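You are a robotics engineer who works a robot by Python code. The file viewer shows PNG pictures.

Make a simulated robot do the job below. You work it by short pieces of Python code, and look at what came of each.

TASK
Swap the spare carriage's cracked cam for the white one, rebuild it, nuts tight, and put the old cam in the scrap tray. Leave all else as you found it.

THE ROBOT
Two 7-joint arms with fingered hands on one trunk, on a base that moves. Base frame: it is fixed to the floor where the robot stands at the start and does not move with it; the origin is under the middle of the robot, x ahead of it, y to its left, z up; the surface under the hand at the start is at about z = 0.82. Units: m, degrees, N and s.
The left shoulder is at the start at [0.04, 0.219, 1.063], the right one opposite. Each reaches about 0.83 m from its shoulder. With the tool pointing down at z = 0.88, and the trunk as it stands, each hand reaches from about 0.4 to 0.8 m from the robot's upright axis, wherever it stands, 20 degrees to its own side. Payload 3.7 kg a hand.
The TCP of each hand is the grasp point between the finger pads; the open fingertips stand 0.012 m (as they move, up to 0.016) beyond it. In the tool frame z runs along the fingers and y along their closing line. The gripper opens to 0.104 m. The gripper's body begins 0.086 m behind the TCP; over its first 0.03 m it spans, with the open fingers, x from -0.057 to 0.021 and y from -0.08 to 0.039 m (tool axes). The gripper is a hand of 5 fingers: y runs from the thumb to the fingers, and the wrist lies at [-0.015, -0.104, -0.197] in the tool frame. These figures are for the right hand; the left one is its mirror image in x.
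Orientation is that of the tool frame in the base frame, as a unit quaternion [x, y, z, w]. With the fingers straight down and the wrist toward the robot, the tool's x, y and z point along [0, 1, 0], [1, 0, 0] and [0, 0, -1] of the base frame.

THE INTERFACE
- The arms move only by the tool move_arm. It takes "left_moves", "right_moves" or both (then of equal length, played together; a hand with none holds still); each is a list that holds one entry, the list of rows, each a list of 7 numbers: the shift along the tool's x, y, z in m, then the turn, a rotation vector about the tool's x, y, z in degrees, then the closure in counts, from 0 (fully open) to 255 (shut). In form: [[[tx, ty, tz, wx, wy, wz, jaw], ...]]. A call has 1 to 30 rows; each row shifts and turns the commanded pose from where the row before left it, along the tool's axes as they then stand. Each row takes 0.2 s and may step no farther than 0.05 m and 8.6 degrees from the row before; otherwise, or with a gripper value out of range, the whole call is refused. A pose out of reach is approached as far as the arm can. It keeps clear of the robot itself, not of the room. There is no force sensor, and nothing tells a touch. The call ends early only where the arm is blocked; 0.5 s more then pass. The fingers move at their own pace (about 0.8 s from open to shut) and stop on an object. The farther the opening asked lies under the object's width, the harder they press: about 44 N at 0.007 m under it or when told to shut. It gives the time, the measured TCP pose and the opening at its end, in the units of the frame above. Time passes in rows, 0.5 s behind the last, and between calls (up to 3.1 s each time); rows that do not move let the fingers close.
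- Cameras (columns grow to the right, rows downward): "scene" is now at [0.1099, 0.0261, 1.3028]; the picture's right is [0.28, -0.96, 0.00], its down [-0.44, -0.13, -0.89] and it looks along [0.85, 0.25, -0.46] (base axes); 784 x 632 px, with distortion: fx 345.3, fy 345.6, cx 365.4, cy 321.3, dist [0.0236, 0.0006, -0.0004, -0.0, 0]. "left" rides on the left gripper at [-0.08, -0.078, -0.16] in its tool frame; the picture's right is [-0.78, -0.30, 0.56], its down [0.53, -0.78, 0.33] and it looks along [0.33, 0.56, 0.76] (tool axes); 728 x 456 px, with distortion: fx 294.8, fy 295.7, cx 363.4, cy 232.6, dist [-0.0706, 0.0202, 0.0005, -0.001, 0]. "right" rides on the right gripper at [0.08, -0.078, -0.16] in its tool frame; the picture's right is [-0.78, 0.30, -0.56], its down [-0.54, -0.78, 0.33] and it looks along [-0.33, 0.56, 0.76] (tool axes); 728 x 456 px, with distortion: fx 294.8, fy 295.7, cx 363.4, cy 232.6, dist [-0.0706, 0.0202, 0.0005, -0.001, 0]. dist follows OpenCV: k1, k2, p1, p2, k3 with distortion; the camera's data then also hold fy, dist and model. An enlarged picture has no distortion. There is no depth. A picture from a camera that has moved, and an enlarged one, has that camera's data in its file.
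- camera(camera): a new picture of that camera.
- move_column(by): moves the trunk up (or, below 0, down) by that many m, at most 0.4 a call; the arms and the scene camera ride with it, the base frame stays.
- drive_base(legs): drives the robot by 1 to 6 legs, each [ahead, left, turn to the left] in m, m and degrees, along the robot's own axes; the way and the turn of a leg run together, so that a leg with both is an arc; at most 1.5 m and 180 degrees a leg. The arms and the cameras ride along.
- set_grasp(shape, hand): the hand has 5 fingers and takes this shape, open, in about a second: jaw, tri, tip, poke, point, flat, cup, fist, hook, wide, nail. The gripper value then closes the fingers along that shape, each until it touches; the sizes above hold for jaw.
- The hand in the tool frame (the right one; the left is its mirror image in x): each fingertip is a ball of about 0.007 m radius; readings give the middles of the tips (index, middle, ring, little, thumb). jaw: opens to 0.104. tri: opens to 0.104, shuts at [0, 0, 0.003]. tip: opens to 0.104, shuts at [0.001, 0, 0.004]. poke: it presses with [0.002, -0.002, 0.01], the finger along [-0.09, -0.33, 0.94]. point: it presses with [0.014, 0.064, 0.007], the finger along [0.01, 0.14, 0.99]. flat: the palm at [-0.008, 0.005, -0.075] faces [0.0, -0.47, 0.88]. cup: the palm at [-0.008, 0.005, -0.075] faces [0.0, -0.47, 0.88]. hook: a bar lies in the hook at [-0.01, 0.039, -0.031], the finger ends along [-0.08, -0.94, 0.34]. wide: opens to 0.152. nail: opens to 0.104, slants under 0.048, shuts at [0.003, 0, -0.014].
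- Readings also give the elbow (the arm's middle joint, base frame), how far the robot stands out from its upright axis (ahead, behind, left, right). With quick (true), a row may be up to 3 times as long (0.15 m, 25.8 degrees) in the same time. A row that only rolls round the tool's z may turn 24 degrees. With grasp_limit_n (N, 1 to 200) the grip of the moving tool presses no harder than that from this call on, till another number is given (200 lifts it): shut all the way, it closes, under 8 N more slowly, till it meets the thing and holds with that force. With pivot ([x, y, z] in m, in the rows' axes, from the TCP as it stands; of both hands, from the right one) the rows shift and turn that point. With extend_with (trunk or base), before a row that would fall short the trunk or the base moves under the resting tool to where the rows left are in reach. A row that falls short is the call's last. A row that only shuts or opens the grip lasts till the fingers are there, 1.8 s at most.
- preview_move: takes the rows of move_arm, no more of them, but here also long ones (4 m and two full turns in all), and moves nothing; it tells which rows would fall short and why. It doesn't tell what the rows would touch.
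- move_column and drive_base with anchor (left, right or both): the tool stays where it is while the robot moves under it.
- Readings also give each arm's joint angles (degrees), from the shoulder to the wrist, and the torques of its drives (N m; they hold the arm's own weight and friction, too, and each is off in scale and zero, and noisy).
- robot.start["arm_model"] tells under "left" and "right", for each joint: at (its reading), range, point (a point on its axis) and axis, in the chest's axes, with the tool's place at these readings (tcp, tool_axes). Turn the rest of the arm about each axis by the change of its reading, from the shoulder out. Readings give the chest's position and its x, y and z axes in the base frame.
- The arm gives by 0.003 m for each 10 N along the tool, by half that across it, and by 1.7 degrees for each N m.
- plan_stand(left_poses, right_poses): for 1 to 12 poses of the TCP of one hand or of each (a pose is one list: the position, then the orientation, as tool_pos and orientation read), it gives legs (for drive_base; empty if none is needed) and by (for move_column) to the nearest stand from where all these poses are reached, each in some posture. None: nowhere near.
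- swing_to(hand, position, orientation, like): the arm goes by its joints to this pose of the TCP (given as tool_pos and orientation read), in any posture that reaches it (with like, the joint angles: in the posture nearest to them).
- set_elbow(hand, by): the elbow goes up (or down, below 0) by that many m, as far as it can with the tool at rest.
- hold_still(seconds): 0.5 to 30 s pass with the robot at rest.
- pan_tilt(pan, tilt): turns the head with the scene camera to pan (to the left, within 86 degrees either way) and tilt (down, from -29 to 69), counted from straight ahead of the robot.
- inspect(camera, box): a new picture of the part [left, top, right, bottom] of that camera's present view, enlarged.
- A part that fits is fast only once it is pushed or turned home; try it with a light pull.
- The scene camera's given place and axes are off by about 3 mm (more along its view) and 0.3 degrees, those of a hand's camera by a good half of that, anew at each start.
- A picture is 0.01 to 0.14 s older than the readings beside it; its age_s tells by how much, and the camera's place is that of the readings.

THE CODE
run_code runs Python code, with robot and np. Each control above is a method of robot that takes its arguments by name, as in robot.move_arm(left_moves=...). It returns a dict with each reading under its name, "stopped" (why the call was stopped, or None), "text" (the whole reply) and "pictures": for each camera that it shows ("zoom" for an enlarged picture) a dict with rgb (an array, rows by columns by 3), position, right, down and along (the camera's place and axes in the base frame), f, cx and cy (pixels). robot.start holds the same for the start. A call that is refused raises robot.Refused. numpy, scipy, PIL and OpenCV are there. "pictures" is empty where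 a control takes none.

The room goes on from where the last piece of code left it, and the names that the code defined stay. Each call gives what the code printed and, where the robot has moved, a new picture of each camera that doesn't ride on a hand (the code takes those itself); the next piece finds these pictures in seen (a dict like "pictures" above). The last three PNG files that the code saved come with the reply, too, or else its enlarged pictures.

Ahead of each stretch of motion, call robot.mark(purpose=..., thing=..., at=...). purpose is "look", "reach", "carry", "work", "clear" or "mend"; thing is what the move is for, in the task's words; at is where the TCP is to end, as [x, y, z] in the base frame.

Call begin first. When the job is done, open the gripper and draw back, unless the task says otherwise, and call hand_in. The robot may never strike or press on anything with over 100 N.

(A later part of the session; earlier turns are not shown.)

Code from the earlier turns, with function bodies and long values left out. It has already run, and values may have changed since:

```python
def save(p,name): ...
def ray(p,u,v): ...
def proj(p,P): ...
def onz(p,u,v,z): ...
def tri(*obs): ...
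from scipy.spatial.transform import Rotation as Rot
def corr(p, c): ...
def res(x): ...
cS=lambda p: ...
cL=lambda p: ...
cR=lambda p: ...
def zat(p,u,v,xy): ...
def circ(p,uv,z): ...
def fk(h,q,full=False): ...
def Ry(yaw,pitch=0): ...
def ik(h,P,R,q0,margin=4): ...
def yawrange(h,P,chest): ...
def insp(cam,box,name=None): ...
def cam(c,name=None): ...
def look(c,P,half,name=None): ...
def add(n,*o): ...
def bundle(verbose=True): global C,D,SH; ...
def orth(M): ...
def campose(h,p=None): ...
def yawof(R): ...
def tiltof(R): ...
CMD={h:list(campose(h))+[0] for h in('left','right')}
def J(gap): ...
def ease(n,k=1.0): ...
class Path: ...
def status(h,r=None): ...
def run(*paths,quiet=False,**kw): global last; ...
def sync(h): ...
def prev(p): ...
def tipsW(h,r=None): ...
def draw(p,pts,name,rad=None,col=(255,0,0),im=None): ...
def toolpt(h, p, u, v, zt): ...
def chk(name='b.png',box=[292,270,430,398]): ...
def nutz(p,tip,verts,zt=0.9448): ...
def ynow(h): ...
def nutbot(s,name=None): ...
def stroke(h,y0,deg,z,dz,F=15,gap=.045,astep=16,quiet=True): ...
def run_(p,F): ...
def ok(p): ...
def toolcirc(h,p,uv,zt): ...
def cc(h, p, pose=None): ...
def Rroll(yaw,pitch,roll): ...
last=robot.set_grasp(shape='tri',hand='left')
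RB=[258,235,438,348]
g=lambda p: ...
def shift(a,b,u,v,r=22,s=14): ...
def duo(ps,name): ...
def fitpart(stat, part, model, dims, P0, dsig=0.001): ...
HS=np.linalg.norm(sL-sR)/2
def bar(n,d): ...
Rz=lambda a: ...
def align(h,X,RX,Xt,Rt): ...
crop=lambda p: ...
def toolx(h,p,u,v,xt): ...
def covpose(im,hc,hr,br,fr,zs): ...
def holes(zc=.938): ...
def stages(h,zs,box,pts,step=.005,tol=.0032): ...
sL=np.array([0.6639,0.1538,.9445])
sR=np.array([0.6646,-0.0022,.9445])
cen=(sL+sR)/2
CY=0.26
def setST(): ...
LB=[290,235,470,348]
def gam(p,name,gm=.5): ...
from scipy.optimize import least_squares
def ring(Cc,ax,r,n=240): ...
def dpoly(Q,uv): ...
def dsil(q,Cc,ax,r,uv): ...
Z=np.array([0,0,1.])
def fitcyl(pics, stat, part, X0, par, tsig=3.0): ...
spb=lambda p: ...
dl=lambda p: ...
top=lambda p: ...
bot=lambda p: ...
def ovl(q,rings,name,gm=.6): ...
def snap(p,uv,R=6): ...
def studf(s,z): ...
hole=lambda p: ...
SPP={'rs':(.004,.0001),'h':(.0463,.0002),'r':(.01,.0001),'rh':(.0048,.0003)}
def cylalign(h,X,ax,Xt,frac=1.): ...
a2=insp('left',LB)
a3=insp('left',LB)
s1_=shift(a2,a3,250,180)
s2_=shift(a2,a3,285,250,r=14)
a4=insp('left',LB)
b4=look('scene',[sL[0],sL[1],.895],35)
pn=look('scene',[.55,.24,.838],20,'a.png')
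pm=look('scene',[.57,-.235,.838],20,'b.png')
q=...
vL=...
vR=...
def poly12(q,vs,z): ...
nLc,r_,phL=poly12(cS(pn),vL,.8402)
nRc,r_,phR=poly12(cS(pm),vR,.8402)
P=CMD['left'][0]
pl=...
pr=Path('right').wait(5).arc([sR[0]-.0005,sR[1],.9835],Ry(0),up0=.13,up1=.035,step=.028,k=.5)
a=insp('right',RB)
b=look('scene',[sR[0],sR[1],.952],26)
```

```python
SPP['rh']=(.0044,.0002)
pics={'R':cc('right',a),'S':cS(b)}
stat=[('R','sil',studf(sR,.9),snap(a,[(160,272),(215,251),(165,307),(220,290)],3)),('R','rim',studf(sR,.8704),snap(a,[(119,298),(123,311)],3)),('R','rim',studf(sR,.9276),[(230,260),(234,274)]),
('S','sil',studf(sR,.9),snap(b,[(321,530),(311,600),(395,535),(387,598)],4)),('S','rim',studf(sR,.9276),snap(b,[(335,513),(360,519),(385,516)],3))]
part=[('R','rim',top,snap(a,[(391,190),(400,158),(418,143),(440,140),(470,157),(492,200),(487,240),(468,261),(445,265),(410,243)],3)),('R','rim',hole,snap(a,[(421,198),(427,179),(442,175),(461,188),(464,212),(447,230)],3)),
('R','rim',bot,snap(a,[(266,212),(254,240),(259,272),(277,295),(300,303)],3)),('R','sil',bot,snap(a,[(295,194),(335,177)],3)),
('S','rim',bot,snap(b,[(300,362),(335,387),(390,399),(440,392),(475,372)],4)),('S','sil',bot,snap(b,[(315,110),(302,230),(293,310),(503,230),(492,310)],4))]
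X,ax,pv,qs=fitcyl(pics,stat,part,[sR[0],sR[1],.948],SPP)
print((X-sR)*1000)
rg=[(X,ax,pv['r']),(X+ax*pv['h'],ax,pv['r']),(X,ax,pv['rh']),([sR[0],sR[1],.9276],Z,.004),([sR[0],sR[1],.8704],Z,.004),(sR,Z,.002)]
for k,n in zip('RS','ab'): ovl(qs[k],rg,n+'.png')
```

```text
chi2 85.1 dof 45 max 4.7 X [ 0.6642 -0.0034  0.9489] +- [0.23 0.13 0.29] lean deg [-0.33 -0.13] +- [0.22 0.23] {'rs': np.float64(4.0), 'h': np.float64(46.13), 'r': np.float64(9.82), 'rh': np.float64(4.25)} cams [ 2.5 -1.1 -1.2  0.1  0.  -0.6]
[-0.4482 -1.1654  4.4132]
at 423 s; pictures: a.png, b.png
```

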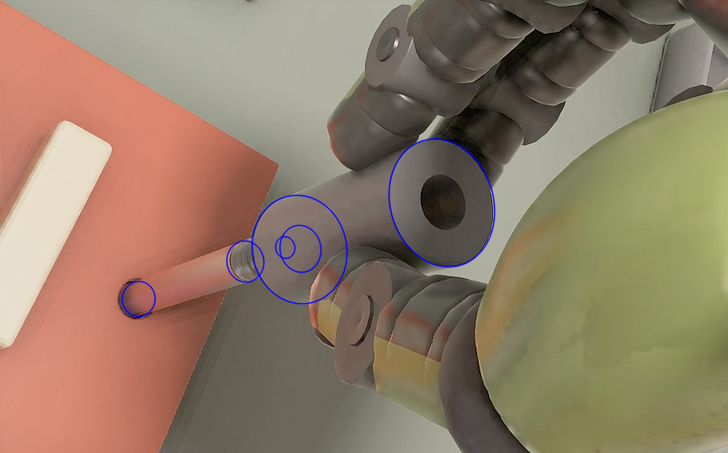

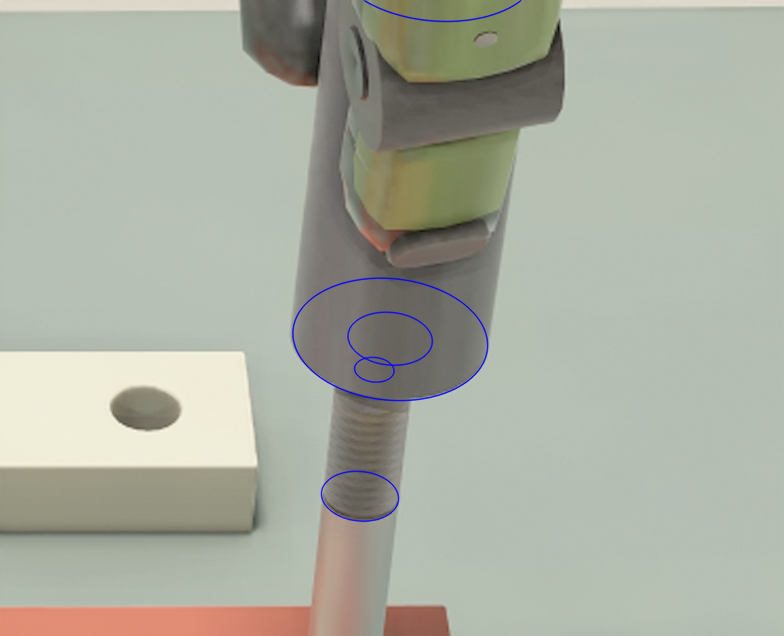

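```python
P,R=cylalign('right',X,ax,[sR[0]-.0001,sR[1]-.0001,.9465],.3); print(P)
run(Path('right').line(P,R,n=1).by([0,0,-.0105],step=.0053,k=0),grasp_limit_n=10)
a1=insp('right',RB); b1=look('scene',[sR[0],sR[1],.942],26); gam(a1,'a.png',.7); gam(b1,'b.png',.7); print(shift(a,a1,470,225),shift(a,a1,275,215))
```

```text
[ 0.6645 -0.0011  0.9811]
["right joints allow a turn about the tool's z of: [120.0, -50.0]"]
right t 424.2 pos [ 0.6661 -0.0012  0.9727] yaw -0.2 err mm [ 1.6 -0.1  2.1] deg [-0.03 -0.18 -0.22] read-cam [-1.1 -0.8 -0.7] gap 0.0112
   tips [[7.4, 11.2, 3.4], [-8.9, 13.8, 4.3], [-0.1, -14.7, 2.5]] q [118.4, 28.2, -106.2, 102.4, -102.4, 72.2, -102.8] tq [9.72, 2.95, 9.65, -1.06, -0.94, -0.09, -0.07] elbow [0.4394, -0.2821, 1.1944]
(0.02, 1.05, 0.98) (-3.3, -0.31, 0.92)
at 424 s; pictures: scene, a.png, b.png
```

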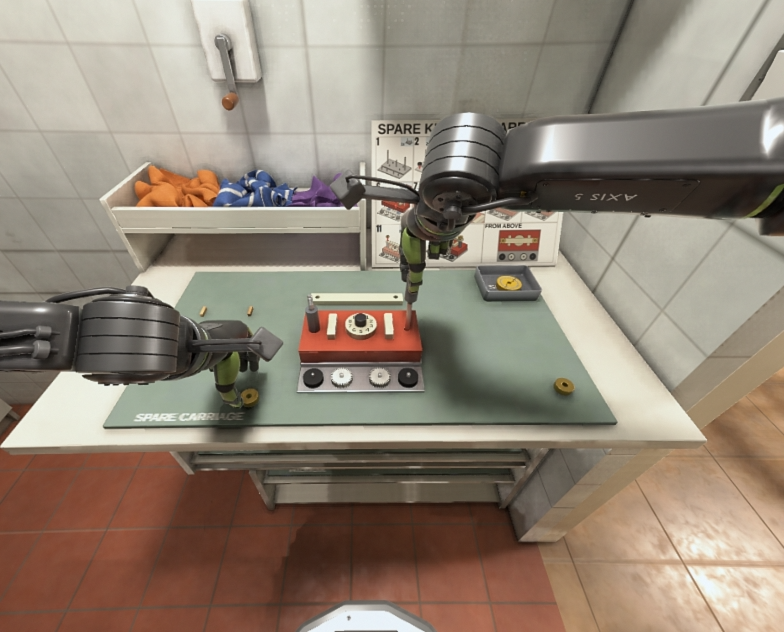

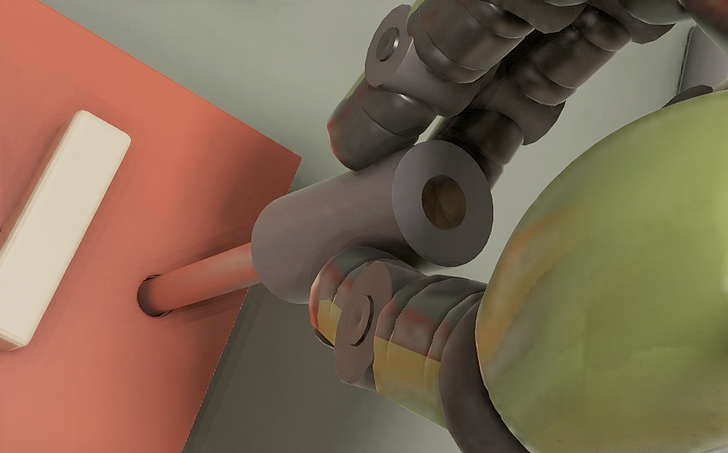

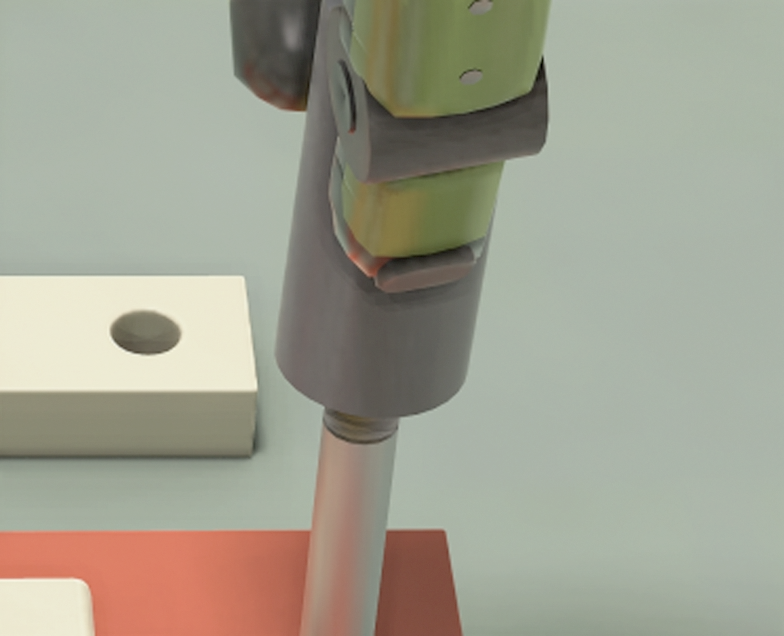

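```python
pics={'R':cc('right',a1),'S':cS(b1)}
stat=[('R','sil',studf(sR,.9),snap(a1,[(180,269),(235,248),(185,304),(240,287)],3)),('R','rim',lambda p:([sR[0],sR[1],.8704],.0047),snap(a1,[(137,296),(141,309)],3)),
('S','sil',studf(sR,.9),snap(b1,[(319,460),(302,615),(395,462),(377,615)],4)),('S','rim',studf(sR,.9276),snap(b1,[(335,438),(360,444),(385,441)],3))]
part=[('R','rim',top,snap(a1,[(392,190),(401,158),(419,143),(441,140),(471,157),(492,200),(487,240),(469,262),(446,266),(411,243)],3)),('R','rim',hole,snap(a1,[(422,198),(428,179),(443,175),(462,188),(465,212),(448,230)],3)),
('R','rim',bot,snap(a1,[(263,211),(251,240),(256,271),(274,294),(297,303)],3)),('R','sil',bot,snap(a1,[(295,193),(335,177)],3)),
('S','rim',bot,snap(b1,[(284,379),(317,404),(372,417),(420,411),(455,392)],4)),('S','sil',bot,snap(b1,[(303,130),(288,250),(278,330),(484,255),(472,335)],4))]
X,ax,pv,qs=fitcyl(pics,stat,part,[sR[0],sR[1],.936],SPP)
print((X-sR)*1000)
```

```text
chi2 36.4 dof 43 max 2.2 X [ 0.6653 -0.003   0.9356] +- [0.24 0.13 0.3 ] lean deg [ 0.26 -1.17] +- [0.22 0.23] {'rs': np.float64(3.96), 'h': np.float64(46.22), 'r': np.float64(9.89), 'rh': np.float64(4.27)} cams [ 2.8 -1.6  0.2 -0.2  0.1 -0.4]
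[ 0.7217 -0.7502 -8.9174]
at 424 s; pictures: none, as the robot has not moved
```

```python
P,R=cylalign('right',X,ax,[sR[0]+.0001,sR[1]-.0001,.9348],.4); print(P)
run(Path('right').line(P,R,n=1).by([0,0,-.0075],step=.0038,k=0),grasp_limit_n=10)
a2=insp('right',RB); b2=look('scene',[sR[0],sR[1],.934],26); gam(a2,'a.png',.7); gam(b2,'b.png',.7); print(shift(a1,a2,470,225),shift(a1,a2,275,215))
```

```text
[ 0.6638 -0.0002  0.9698]
["right joints allow a turn about the tool's z of: [120.0, -50.0]"]
right t 425.1 pos [ 0.6664 -0.0019  0.9643] yaw -0.2 err mm [ 2.6 -1.7  2. ] deg [-0.12 -0.02 -0.18] read-cam [-1.3  1.4 -1. ] gap 0.0111
   tips [[7.4, 11.2, 3.4], [-8.9, 13.8, 4.3], [-0.1, -14.7, 2.5]] q [117.8, 27.8, -106.7, 102.8, -103.4, 72.1, -101.8] tq [10.72, 1.24, 9.03, -0.83, -0.68, -0.01, 0.04] elbow [0.4428, -0.2797, 1.1977]
(1.0, -1.85, 0.92) (3.07, 0.04, 0.99)
at 425 s; pictures: scene, a.png, b.png
```

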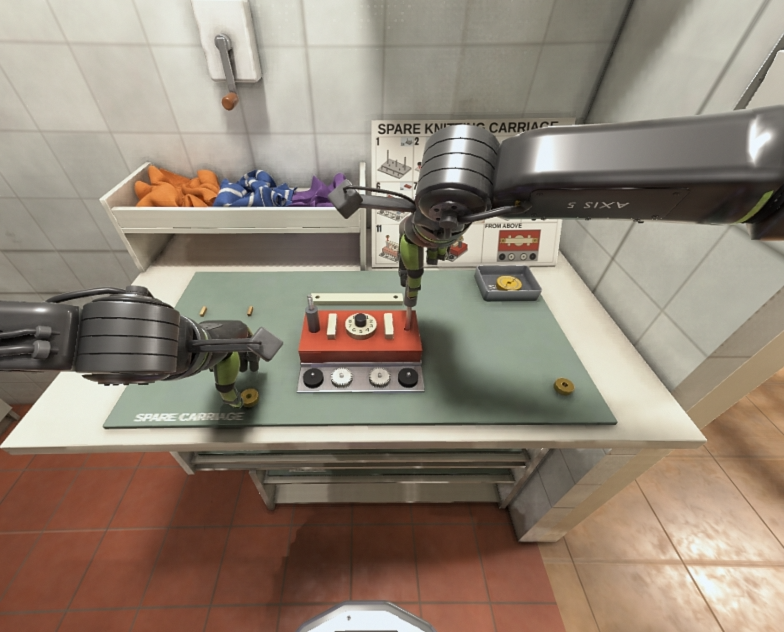

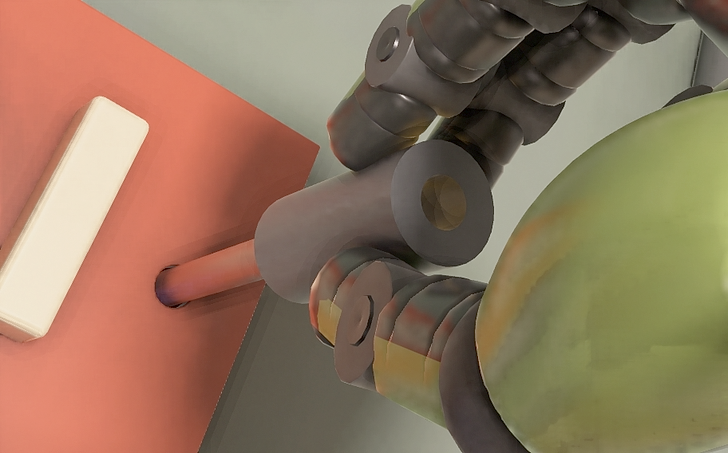

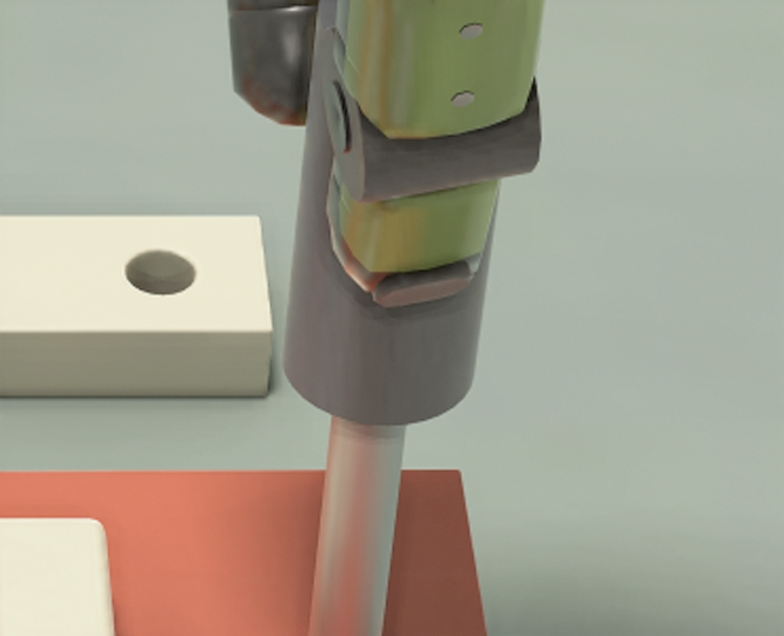

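```python
P=CMD['right'][0]
run(Path('right').line([P[0],P[1],.935],step=.009,k=.3),grasp_limit_n=10,quiet=True)
a3=insp('right',RB); s1_=shift(a2,a3,445,250,r=14); print(s1_,last['right_joint torques'])
if np.hypot(*s1_[:2])<5:
    run(Path('right').line([P[0],P[1],.905],step=.009,k=.5),grasp_limit_n=10)
a4=insp('right',RB); b4=look('scene',[sR[0],sR[1],.895],35); gam(a4,'a.png',.7); gam(b4,'b.png',.7)
hp=insp('scene',[305,278,409,320],'c.png')
```

```text
["right joints allow a turn about the tool's z of: [130.0, -50.0]"]
(-1.19, -4.11, 0.81) [10.04, 2.57, 8.83, -0.04, -0.71, 0.02, -0.02]
["right joints allow a turn about the tool's z of: [130.0, -50.0]"]
right t 427.5 pos [ 0.6655 -0.0008  0.9068] yaw -0.1 err mm [ 1.6 -0.6  1.8] deg [-0.16 -0.16 -0.12] read-cam [-2.6 -0.2 -1.2] gap 0.0118
   tips [[7.4, 11.2, 3.4], [-8.9, 13.8, 4.3], [0.3, -15.5, 2.8]] q [112.2, 27.7, -110.0, 105.3, -111.2, 69.0, -96.3] tq [10.64, 1.91, 8.98, -0.86, -0.62, 0.12, -0.04] elbow [0.4519, -0.2802, 1.1667]
at 428 s; pictures: scene, a.png, b.png, c.png
```

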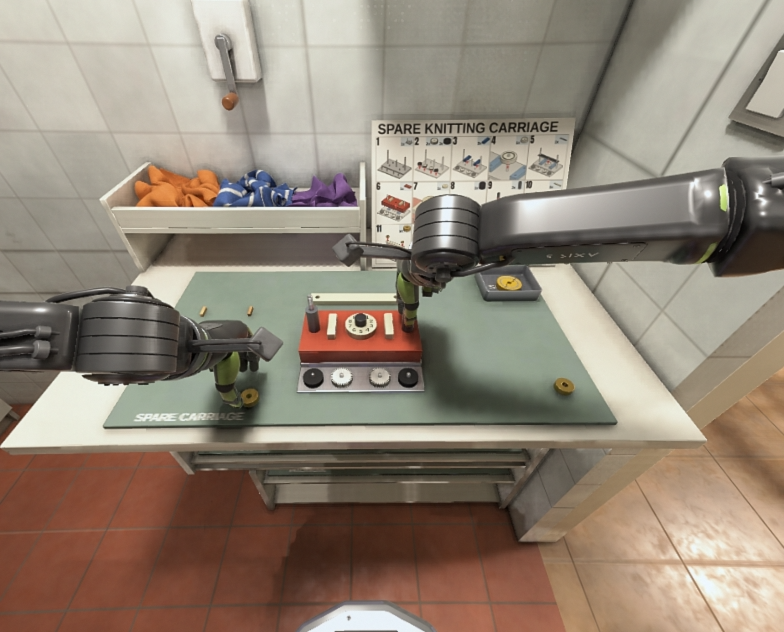

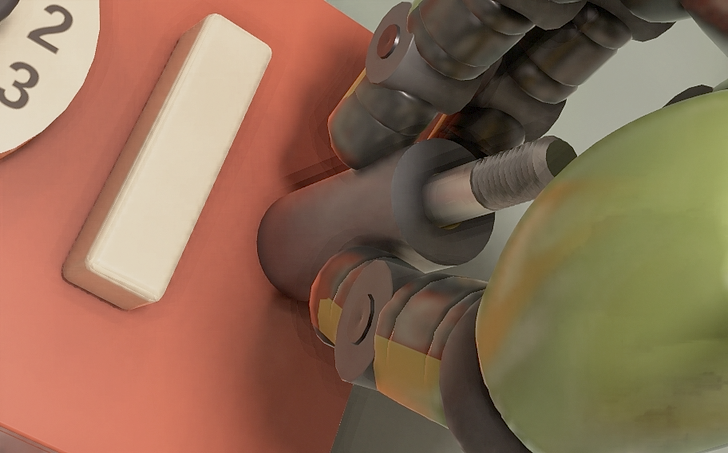

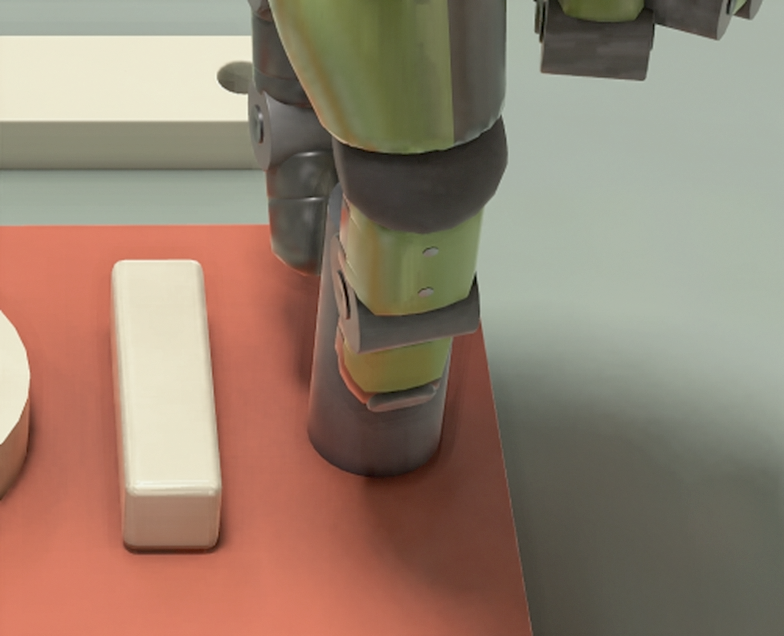

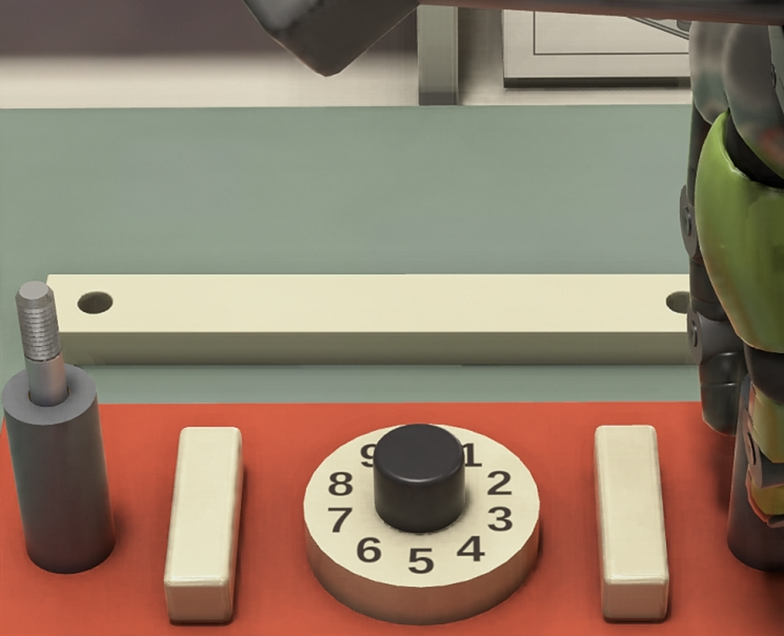

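```python
hl=onz(cS(hp),95,302,.8413); hr=onz(cS(b2),160.5,272,.8413); hc=(hl+hr)/2; hy=np.degrees(np.arctan2(-(hl-hr)[0],(hl-hr)[1])); print(hl,hr,hc,hy,np.linalg.norm(hl-hr))
robot.mark(purpose='reach',thing='handle bar',at=[float(hc[0]),float(hc[1]),.8425])
P=CMD['right'][0]
pr=Path('right').line([P[0],P[1],.9043],j=J(.04),n=1).wait(1).line([P[0],P[1],.945],step=.022,k=.3).arc([hc[0]-.0005,hc[1],.875],Ry(hy),j=J(.046),up0=.06,up1=.13,step=.035)
print([np.round(q[0],3) for q in pr.p]); ok(pr)
run(pr,grasp_limit_n=15)
a=cam('right','a.png'); b=insp('scene',[305,268,419,330],'b.png')
```

```text
[0.7856 0.1631 0.8413] [0.7847 0.0069 0.8413] [0.7852 0.085  0.8413] -0.3300049762970327 0.15618283628421373
[array([ 0.664, -0.   ,  0.905]), array([ 0.664, -0.   ,  0.904]), array([ 0.664, -0.   ,  0.904]), array([ 0.664, -0.   ,  0.917]), array([ 0.664, -0.   ,  0.932]), array([ 0.664, -0.   ,  0.945]), array([0.668, 0.003, 0.963]), array([0.683, 0.013, 0.978]), array([0.705, 0.029, 0.984]), array([0.73 , 0.046, 0.979]), array([0.753, 0.063, 0.965]), array([0.77 , 0.075, 0.942]), array([0.78 , 0.082, 0.917]), array([0.784, 0.084, 0.893]), array([0.785, 0.085, 0.875])]
["right joints allow a turn about the tool's z of: [50.0, -40.0]"]
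right t 431.6 pos [0.7869 0.0869 0.8744] yaw -0.7 err mm [ 2.2  1.8 -0.6] deg [ 0.09 -0.   -0.33] read-cam [ 0.9 -1.  -1.2] gap 0.0448
   tips [[8.2, 29.1, 3.7], [-7.7, 30.4, 4.0], [0.5, -29.4, 3.2]] q [101.3, 3.9, -109.0, 61.5, -105.3, 60.9, -113.4] tq [12.52, 2.4, 8.41, -0.72, -0.64, -0.3, 0.05] elbow [0.492, -0.152, 1.1207]
at 432 s; pictures: scene, a.png, b.png
```

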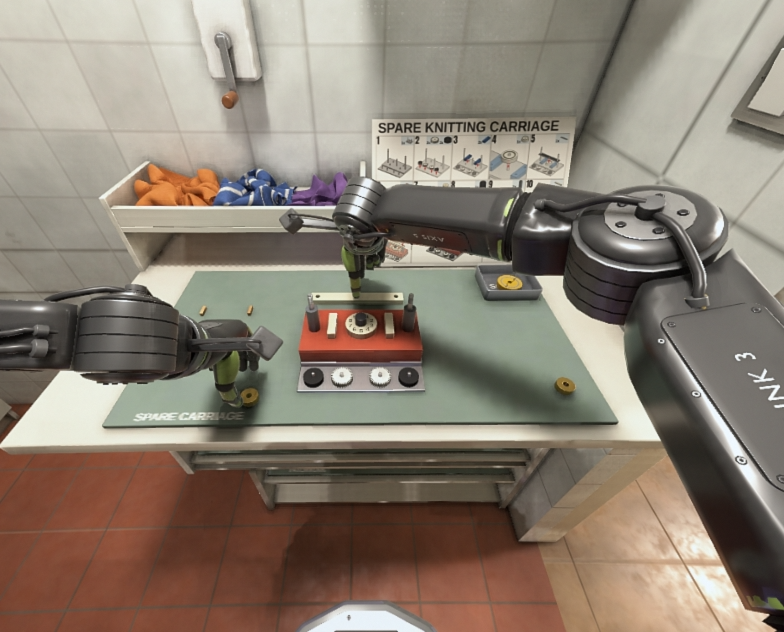

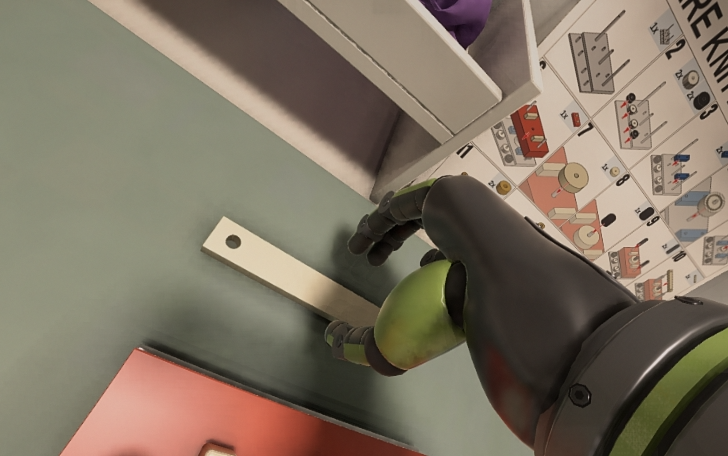

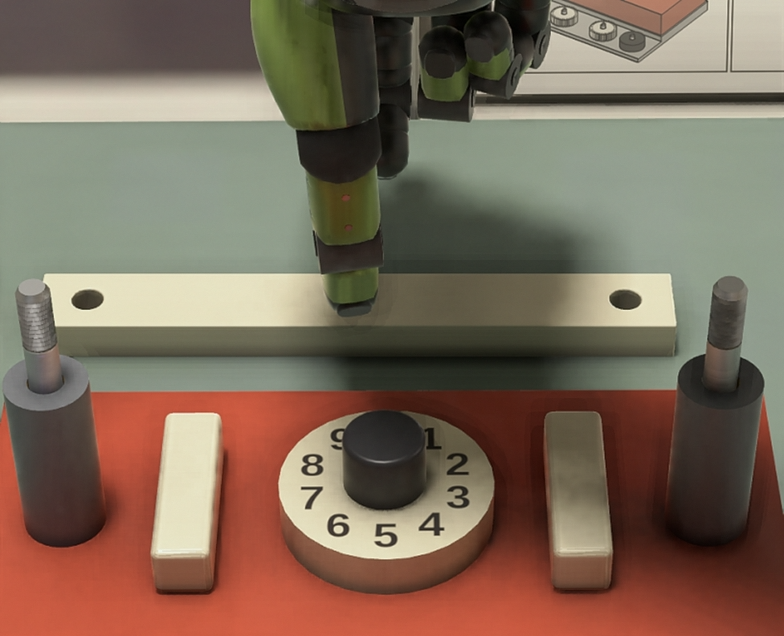

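```python
HB=[190,200,390,325]
a=insp('right',HB,'a.png')
```

```text
at 432 s; pictures: a.png
```

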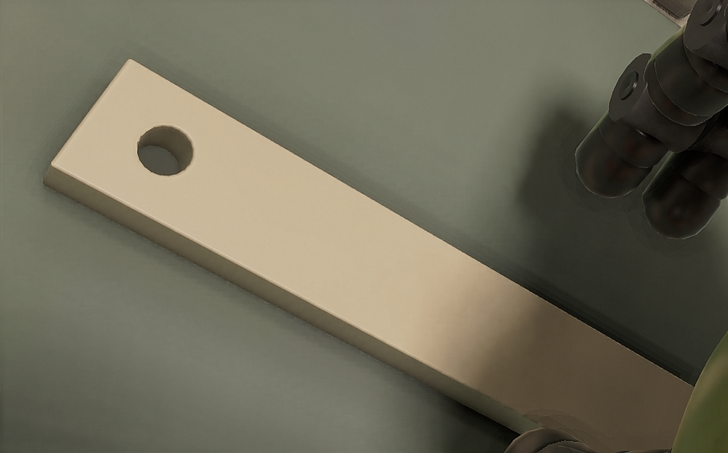

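```python
for zt in (.032,.033,.034):
    pts=[toolpt('right',a,u,v,zt)*1000 for u,v in [(165,150),(130,58),(51,164),(690,386),(520,408)]]
    print(zt,np.round([p[:2] for p in pts],1).tolist(),'w',np.linalg.norm(pts[1]-pts[2]).round(2),'ang',np.degrees(np.arctan2(*(pts[1]-pts[3])[[1,0]])).round(2))
```

```text
0.032 [[78.2, -3.2], [91.9, 8.6], [91.8, -15.1], [-41.1, 9.0], [-4.3, -13.6]] w 23.73 ang -0.17
0.033 [[78.2, -2.8], [92.0, 9.1], [91.9, -14.8], [-41.7, 9.5], [-4.7, -13.3]] w 23.85 ang -0.17
0.034 [[78.2, -2.4], [92.0, 9.6], [91.9, -14.4], [-42.4, 9.9], [-5.2, -12.9]] w 23.98 ang -0.17
at 432 s; pictures: none, as the robot has not moved
```

```python
P=CMD['right'][0]+[-.0017,.0002,0]; P[2]=.8422
run(Path('right').line(P,Ry(-.2),j=J(.038),step=.014).grip(255).wait(2),grasp_limit_n=15)
HB2=[165,185,405,335]
a=insp('right',HB2,'a.png'); b=insp('scene',[305,268,419,330],'b.png')
```

```text
["right joints allow a turn about the tool's z of: [50.0, -40.0]"]
right t 434.4 pos [0.7844 0.0849 0.8437] yaw -0.7 err mm [ 1.4 -0.4  1.5] deg [ 0.14 -0.02 -0.49] read-cam [0.5 0.5 0.1] gap 0.0176
   tips [[9.1, 17.0, 3.3], [-8.9, 15.9, 3.9], [0.2, -16.7, 2.5]] q [98.7, 4.0, -110.7, 62.4, -108.0, 58.7, -110.6] tq [13.24, 2.08, 8.04, -0.61, -0.5, -0.2, 0.04] elbow [0.4968, -0.1507, 1.1061]
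at 434 s; pictures: scene, a.png, b.png
```

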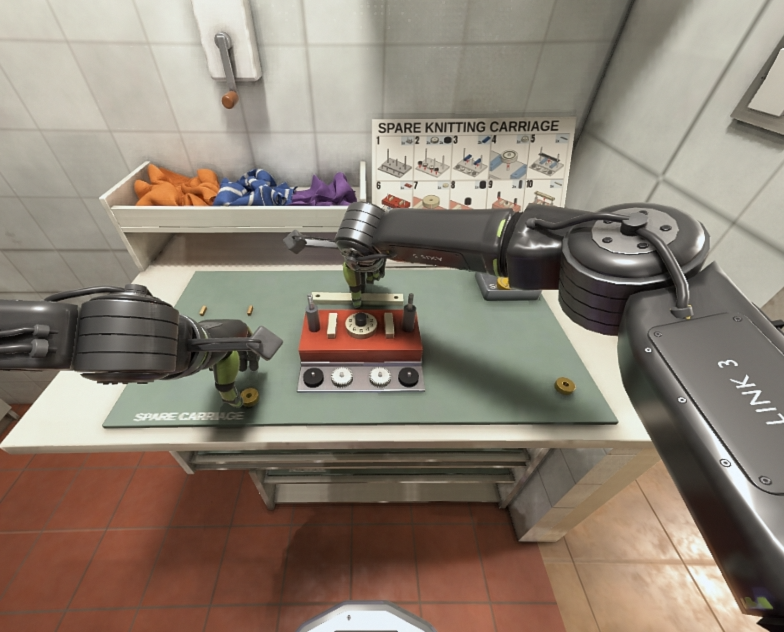

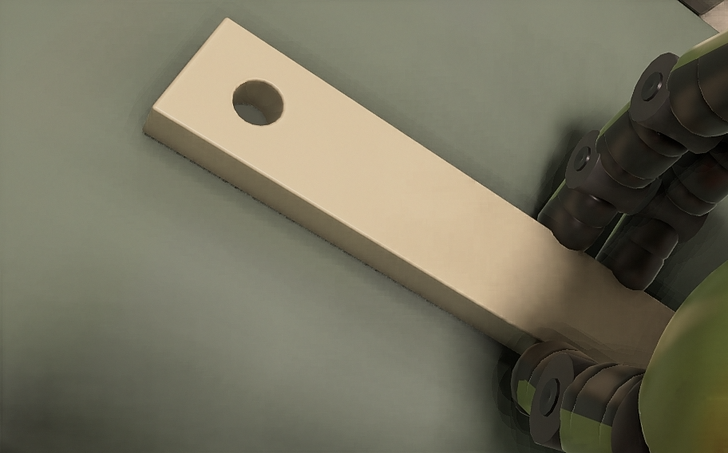

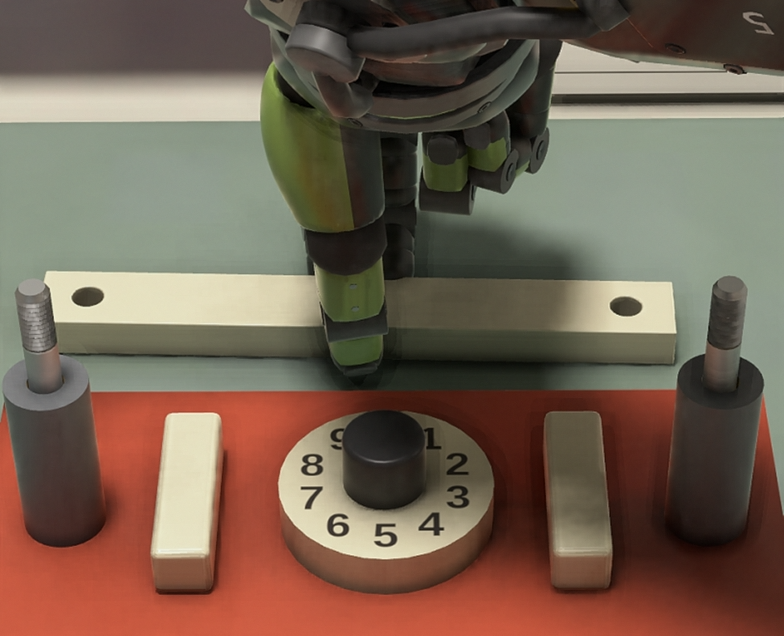

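```python
hl=onz(cS(b),88,296,.8413); hr=onz(cS(b),626,306,.8413); hc=(hl+hr)/2; hy=np.degrees(np.arctan2(-(hl-hr)[0],(hl-hr)[1])); print(hc,hy)
h_ref=a
P,R=align('right',hc,Rz(hy) if np.shape(Rz(hy))==(3,3) else None,[cen[0],cen[1],.9605],Rz(CY)); print(P,yawof(R))
robot.mark(purpose='carry',thing='handle bar',at=[float(cen[0]),float(cen[1]),.9285])
p=Path('right').arc(P,R,up0=.13,up1=.04,step=.026,k=.5); print([np.round(q[0],3) for q in p.p]); ok(p)
run(p,grasp_limit_n=15)
a=insp('right',HB2,'a.png'); b=insp('scene',[295,262,425,340],'b.png'); c=look('left',[sL[0],sL[1]-.01,.945],60,'c.png')
```

```text
[0.7844 0.085  0.8413] -1.8905847412579704
[0.6628 0.076  0.9614] 1.950584741257986
[array([0.783, 0.085, 0.842]), array([0.783, 0.085, 0.854]), array([0.781, 0.085, 0.87 ]), array([0.777, 0.085, 0.89 ]), array([0.769, 0.084, 0.911]), array([0.757, 0.083, 0.932]), array([0.741, 0.082, 0.951]), array([0.722, 0.081, 0.966]), array([0.701, 0.079, 0.975]), array([0.682, 0.077, 0.978]), array([0.667, 0.076, 0.972]), array([0.663, 0.076, 0.961])]
["right joints allow a turn about the tool's z of: [100.0, -50.0]"]
right t 437.1 pos [0.6661 0.0748 0.9617] yaw 1.8 err mm [ 3.3 -1.2  0.3] deg [ 0.01  0.1  -0.15] read-cam [-2.3  1.3 -0.3] gap 0.0182
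   tips [[9.1, 17.0, 3.3], [-8.9, 15.9, 3.9], [1.1, -16.5, 2.7]] q [116.9, 15.8, -105.6, 95.4, -101.8, 71.8, -98.8] tq [9.99, 2.87, 10.02, -1.13, -0.86, -0.05, -0.01] elbow [0.46, -0.218, 1.1955]
at 437 s; pictures: scene, a.png, b.png, c.png
```

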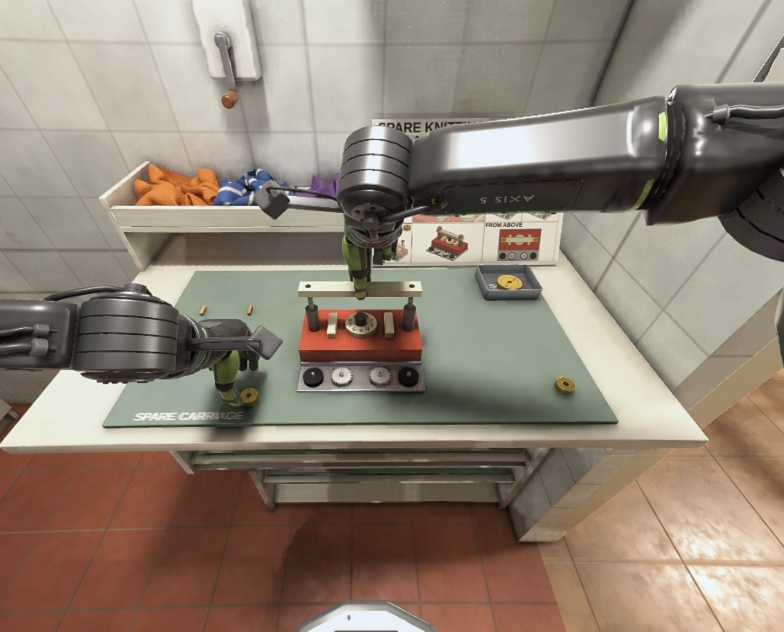

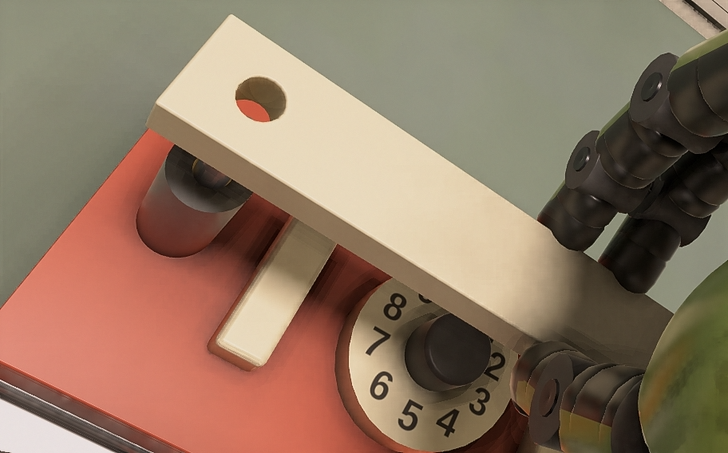

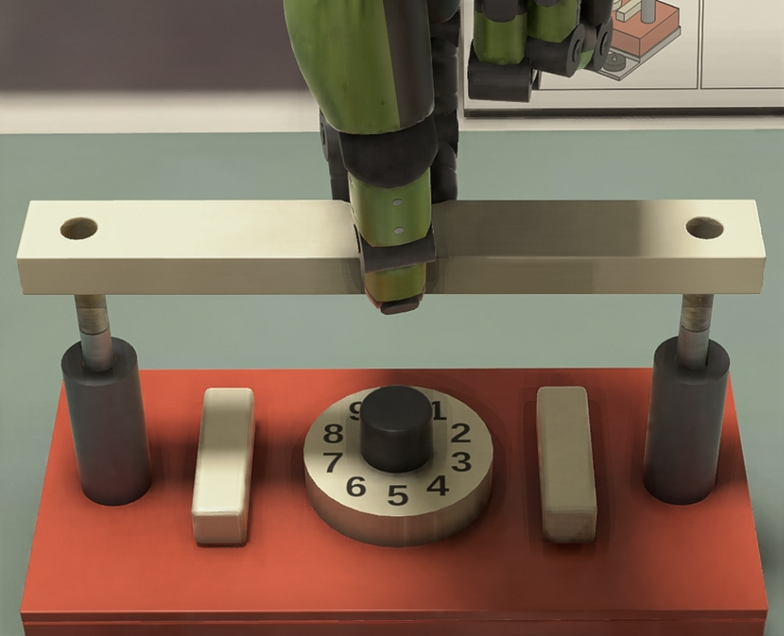

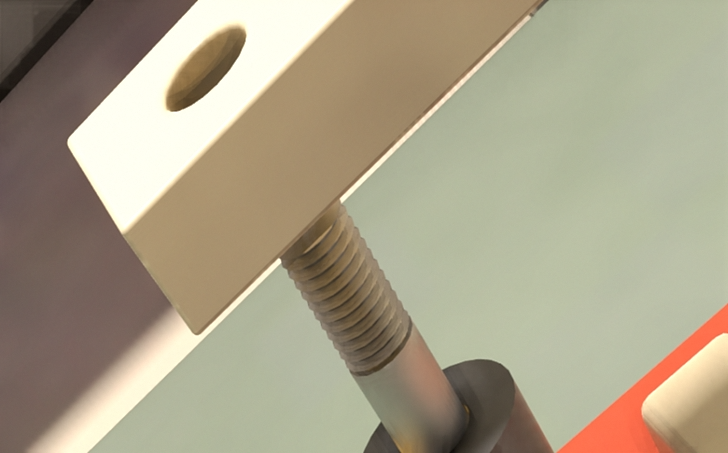

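```python
sa=look('scene',[sL[0],sL[1]-.003,.942],22,'a.png'); sb=look('scene',[sR[0],sR[1]+.003,.942],22,'b.png'); ra=insp('right',[195,185,325,277]); gam(ra,'c.png',.7); lc=c; rw=a
```

```text
at 437 s; pictures: a.png, b.png, c.png
```

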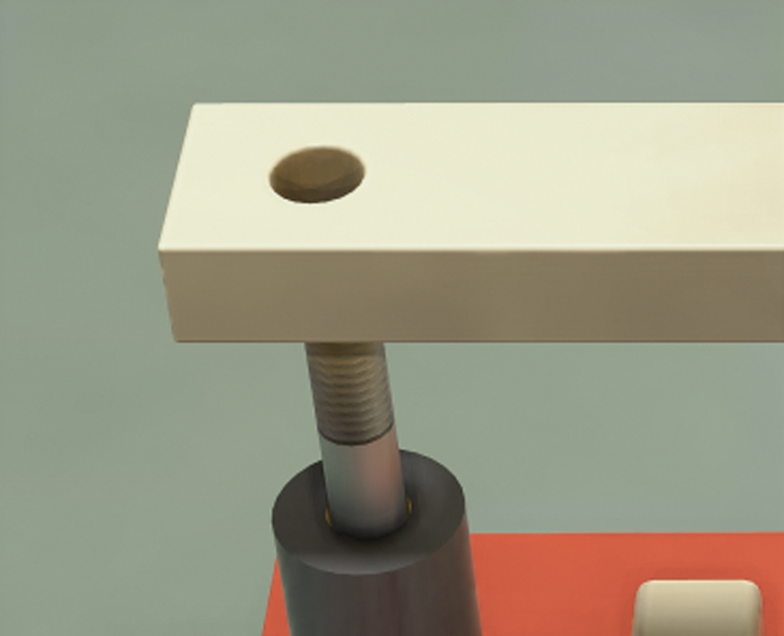

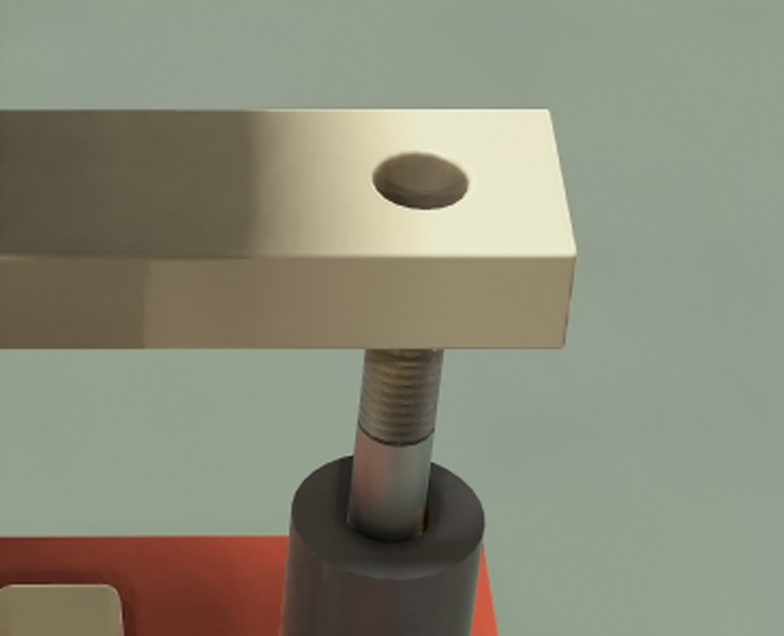

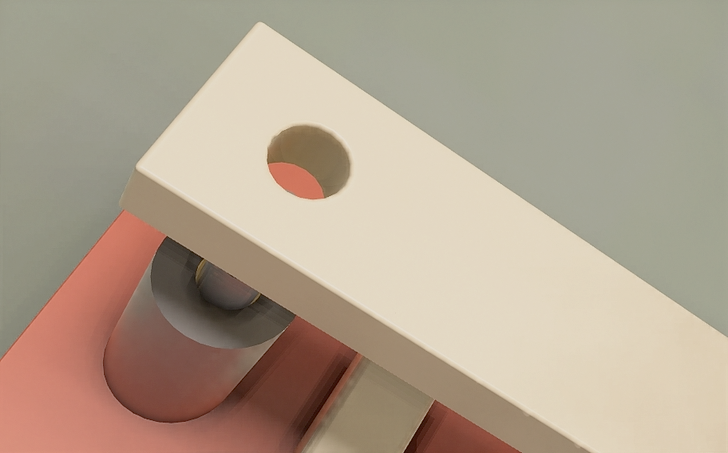

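```python
def dline(q,A,B,uv):
    a_,b_=proj(q,A),proj(q,B); d=b_-a_; n=np.array([d[1],-d[0]])/np.linalg.norm(d); return (np.array(uv,float)-a_)@n
def fitbody(pics,stat,part,X0,par,rsig=3.):
    # pics: key->corrected picture, key[0] is the camera
    cs=sorted({k[0] for k in pics}); pn=list(par); npn=len(pn)
    def un(x):
        pv=dict(zip(pn,x[6:6+npn])); qs={}
        for k,p in pics.items():
            e=x[6+npn+6*cs.index(k[0]):][:6]; q=dict(p); dR=Rot.from_rotvec(e[3:]).as_matrix(); q['position']=np.array(p['position'])+e[:3]
            for n in('right','down','along'): q[n]=dR@np.array(p[n])
            qs[k]=q
        return x[:3],Rot.from_rotvec(x[3:6]).as_matrix(),pv,qs
    def one(q,kind,g_,uv,X,R):
        if kind=='line': return dline(q,X+R@np.array(g_[0]),X+R@np.array(g_[1]),uv)
        Cc=X+R@np.array(g_[0])
        if kind=='pt': return proj(q,Cc)-uv[0]
        return dpoly(proj(q,ring(Cc,R[:,2],g_[1])),uv) if kind=='rim' else dsil(q,Cc,R[:,2],g_[1],uv)
    def res(x,det=False):
        X,R,pv,qs=un(x); r=[]
        for L_,X_,R_ in((stat,np.zeros(3),np.eye(3)),(part,X,R)):
            for k,kind,fn,uv in L_:
                e=one(qs[k],kind,fn(pv),uv,X_,R_)/(.8+qs[k]['f']/5000); r+=list(e)
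                if det and abs(e).max()>2.5: print('  ',k,kind,uv[0],np.round(e,1))
        r+=[(pv[n]-par[n][0])/par[n][1] for n in pn]+list(x[3:6]/np.radians(rsig))
        for i in range(len(cs)): e=x[6+npn+6*i:][:6]; r+=list(e[:3]/.0015)+list(e[3:]/np.radians(.15))
        return np.array(r)
    s=least_squares(res,np.r_[X0,0,0,0,[par[n][0] for n in pn],np.zeros(6*len(cs))],x_scale=1e-3,loss='soft_l1',f_scale=1.5); res(s.x,True)
    X,R,pv,qs=un(s.x); sd=np.sqrt(np.diag(np.linalg.inv(s.jac.T@s.jac)))
    print('chi2 %.1f dof %d'%((s.fun**2).sum(),len(s.fun)-len(s.x)),'X',X,'+-',np.round(sd[:3]*1000,2),'rot',np.round(np.degrees(s.x[3:6]),2),'+-',np.round(np.degrees(sd[3:6]),2),{n:round(float(v)*1000,2) for n,v in pv.items()})
    return X,R,pv,qs
BP={'L':(.092,.0003),'w':(.012,.0002),'t':(.011,.0003),'rh':(.0049,.0003),'rs':(.004,.0001),'sx':(0,.0003),'sy':(0,.0003),'zs':(.9167,.0002),'rp':(.0099,.0001)}
hoL=lambda p:([0,HS,0],p['rh']); hoR=lambda p:([0,-HS,0],p['rh']); hoLb=lambda p:([0,HS,-p['t']],p['rh'])
def eb(sx,z,y0,y1): return lambda p:([sx*p['w'],y0,-z*p['t']],[sx*p['w'],y1,-z*p['t']])
def ee(sy): return lambda p:([p['w'],sy*p['L'],0],[-p['w'],sy*p['L'],0])
def ev(sy): return lambda p:([-p['w'],sy*p['L'],0],[-p['w'],sy*p['L'],-p['t']])
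spT=lambda p:([sL[0]+p['sx'],sL[1]+p['sy'],p['zs']],p['rp']); spB=lambda p:([sL[0]+p['sx'],sL[1]+p['sy'],.8704],p['rp'])
pics={'Sa':cS(sa),'Sb':cS(sb),'Ra':cc('right',ra),'Rw':cc('right',rw),'L':cc('left',lc)}
stat=[('Sa','sil',studf(sL,.92),snap(sa,[(321,455),(326,495),(399,450),(405,490)],3)),('Sa','rim',studf(sL,.9276),snap(sa,[(332,441),(355,444),(380,438)],3)),
('Sb','sil',studf(sR,.92),snap(sb,[(354,450),(350,495),(433,455),(428,498)],3)),('Sb','rim',studf(sR,.9276),snap(sb,[(370,439),(395,444),(420,442)],3)),
('Sa','rim',spT,snap(sa,[(273,515),(295,475),(430,456),(464,495),(360,574),(300,563),(430,555)],3)),
('Ra','rim',spT,snap(ra,[(151,275),(160,248),(165,315),(195,340),(235,348),(275,337)],3)),('Ra','rim',spB,snap(ra,[(104,365),(120,400),(165,422),(200,416)],3)),
('Rw','rim',lambda p:([cen[0],cen[1],.883],.026),snap(rw,[(349,350),(358,315),(380,285),(358,395),(385,432),(490,432)],3)),
('L','sil',studf(sL,.92),snap(lc,[(362,390),(385,427),(420,338),(440,370)],3)),('L','rim',studf(sL,.9276),snap(lc,[(370,373),(393,358),(408,338)],3)),('L','rim',spT,snap(lc,[(460,362),(485,359),(508,372),(372,438)],3))]
part=[('Sa','rim',hoL,snap(sa,[(269,179),(285,155),(320,146),(352,153),(365,172),(348,194),(312,203),(280,195)],3)),('Sb','rim',hoR,snap(sb,[(373,179),(388,158),(418,152),(452,161),(469,184),(455,203),(425,209),(390,200)],3)),
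('Sa','line',eb(1,0,0,.09),snap(sa,[(230,103),(700,103)],3)),('Sa','line',eb(-1,0,0,.09),snap(sa,[(200,250),(700,251)],3)),('Sa','line',eb(-1,1,0,.09),snap(sa,[(220,341),(700,342)],3)),('Sa','line',ee(1),snap(sa,[(186,130),(166,220)],3)),
('Sb','line',eb(1,0,0,-.09),snap(sb,[(330,110),(520,110)],3)),('Sb','line',eb(-1,0,0,-.09),snap(sb,[(400,256),(550,256)],3)),('Sb','line',eb(-1,1,0,-.09),snap(sb,[(200,348),(530,348)],3)),('Sb','line',ee(-1),snap(sb,[(553,130),(571,225)],3)),
('Ra','rim',hoL,snap(ra,[(267,155),(280,131),(305,124),(337,135),(352,167),(340,192),(315,199),(283,187)],3)),('Ra','rim',hoLb,snap(ra,[(285,163),(310,175)],3)),('Ra','line',ee(1),snap(ra,[(240,44),(155,145)],3)),
('Ra','line',eb(1,0,0,.09),snap(ra,[(300,48),(700,319)],3)),('Rw','line',eb(1,0,0,.09),snap(rw,[(520,209),(660,304)],3)),('Ra','line',eb(-1,1,0,.09),snap(ra,[(145,222),(340,341),(480,428)],3)),
('L','rim',hoL,snap(lc,[(166,102),(185,63),(222,30),(245,30),(232,68),(195,103)],3)),('L','line',ee(1),snap(lc,[(80,162),(112,215)],3)),('L','line',eb(1,0,0,.09),snap(lc,[(90,115),(170,28)],3)),('L','line',eb(-1,0,0,.09),snap(lc,[(150,208),(330,24)],3)),('L','line',eb(-1,1,0,.09),snap(lc,[(225,311),(480,63)],3)),('L','line',ev(1),snap(lc,[(140,257),(180,314)],3))]
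X,RX,pv,qs=fitbody(pics,stat,part,[cen[0],cen[1],.96],BP)
for s_,y in((sL,HS),(sR,-HS)): print(np.round((X+RX@[0,y,-pv['t']]-s_)*1000,2))
```

```text
Ra rim (np.float64(150.0), np.float64(274.9)) [ 0.7  0.5  0.4 -0.1 -0.3  2.6]
chi2 90.5 dof 112 X [0.6637 0.0763 0.9591] +- [0.29 0.08 0.25] rot [-0.11  0.42 -0.22] +- [0.15 0.28 0.18] {'L': 91.9, 'w': 11.91, 't': 11.39, 'rh': 4.57, 'rs': 3.96, 'sx': -0.04, 'sy': 0.12, 'zs': 915.45, 'rp': 9.95}
[0.03 0.39 3.02]
[-1.27  0.49  3.34]
at 437 s; pictures: none, as the robot has not moved
```

```python
RT=Rz(CY)
P,R=align('right',X,RX,[cen[0],cen[1],.958],Rot.from_rotvec([0,np.radians(.2),0]).as_matrix()@RT); print(P,yawof(R))
run(Path('right').line(P,R,n=1).by([0,0,-.0105],step=.0053,k=0),grasp_limit_n=15)
sa=look('scene',[sL[0],sL[1]-.003,.938],18,'a.png'); sb=look('scene',[sR[0],sR[1]+.003,.938],18,'b.png'); ra2=insp('right',[195,185,325,277]); gam(ra2,'c.png',.7); lc=look('left',[sL[0],sL[1]-.01,.938],60); rw=insp('right',HB2)
print(shift(ra,ra2,260,45,r=20),shift(ra,ra2,150,180,r=20))
```

```text
[0.6634 0.0755 0.9603] 2.431682491819915
["right joints allow a turn about the tool's z of: [100.0, -50.0]"]
right t 438.0 pos [0.6658 0.0755 0.9507] yaw 2.4 err mm [ 2.4 -0.1  0.9] deg [-0.28 -0.18 -0.04] read-cam [-1.2 -0.6 -0.5] gap 0.0182
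   tips [[9.1, 17.0, 3.3], [-8.9, 15.9, 3.9], [1.1, -16.5, 2.7]] q [116.0, 16.0, -106.3, 96.4, -103.6, 70.9, -97.9] tq [11.68, 3.5, 9.7, -1.3, -0.83, -0.16, 0.07] elbow [0.4641, -0.2173, 1.1923]
(0.09, -0.06, 1.0) (0.09, -0.08, 1.0)
at 438 s; pictures: scene, a.png, b.png, c.png
```

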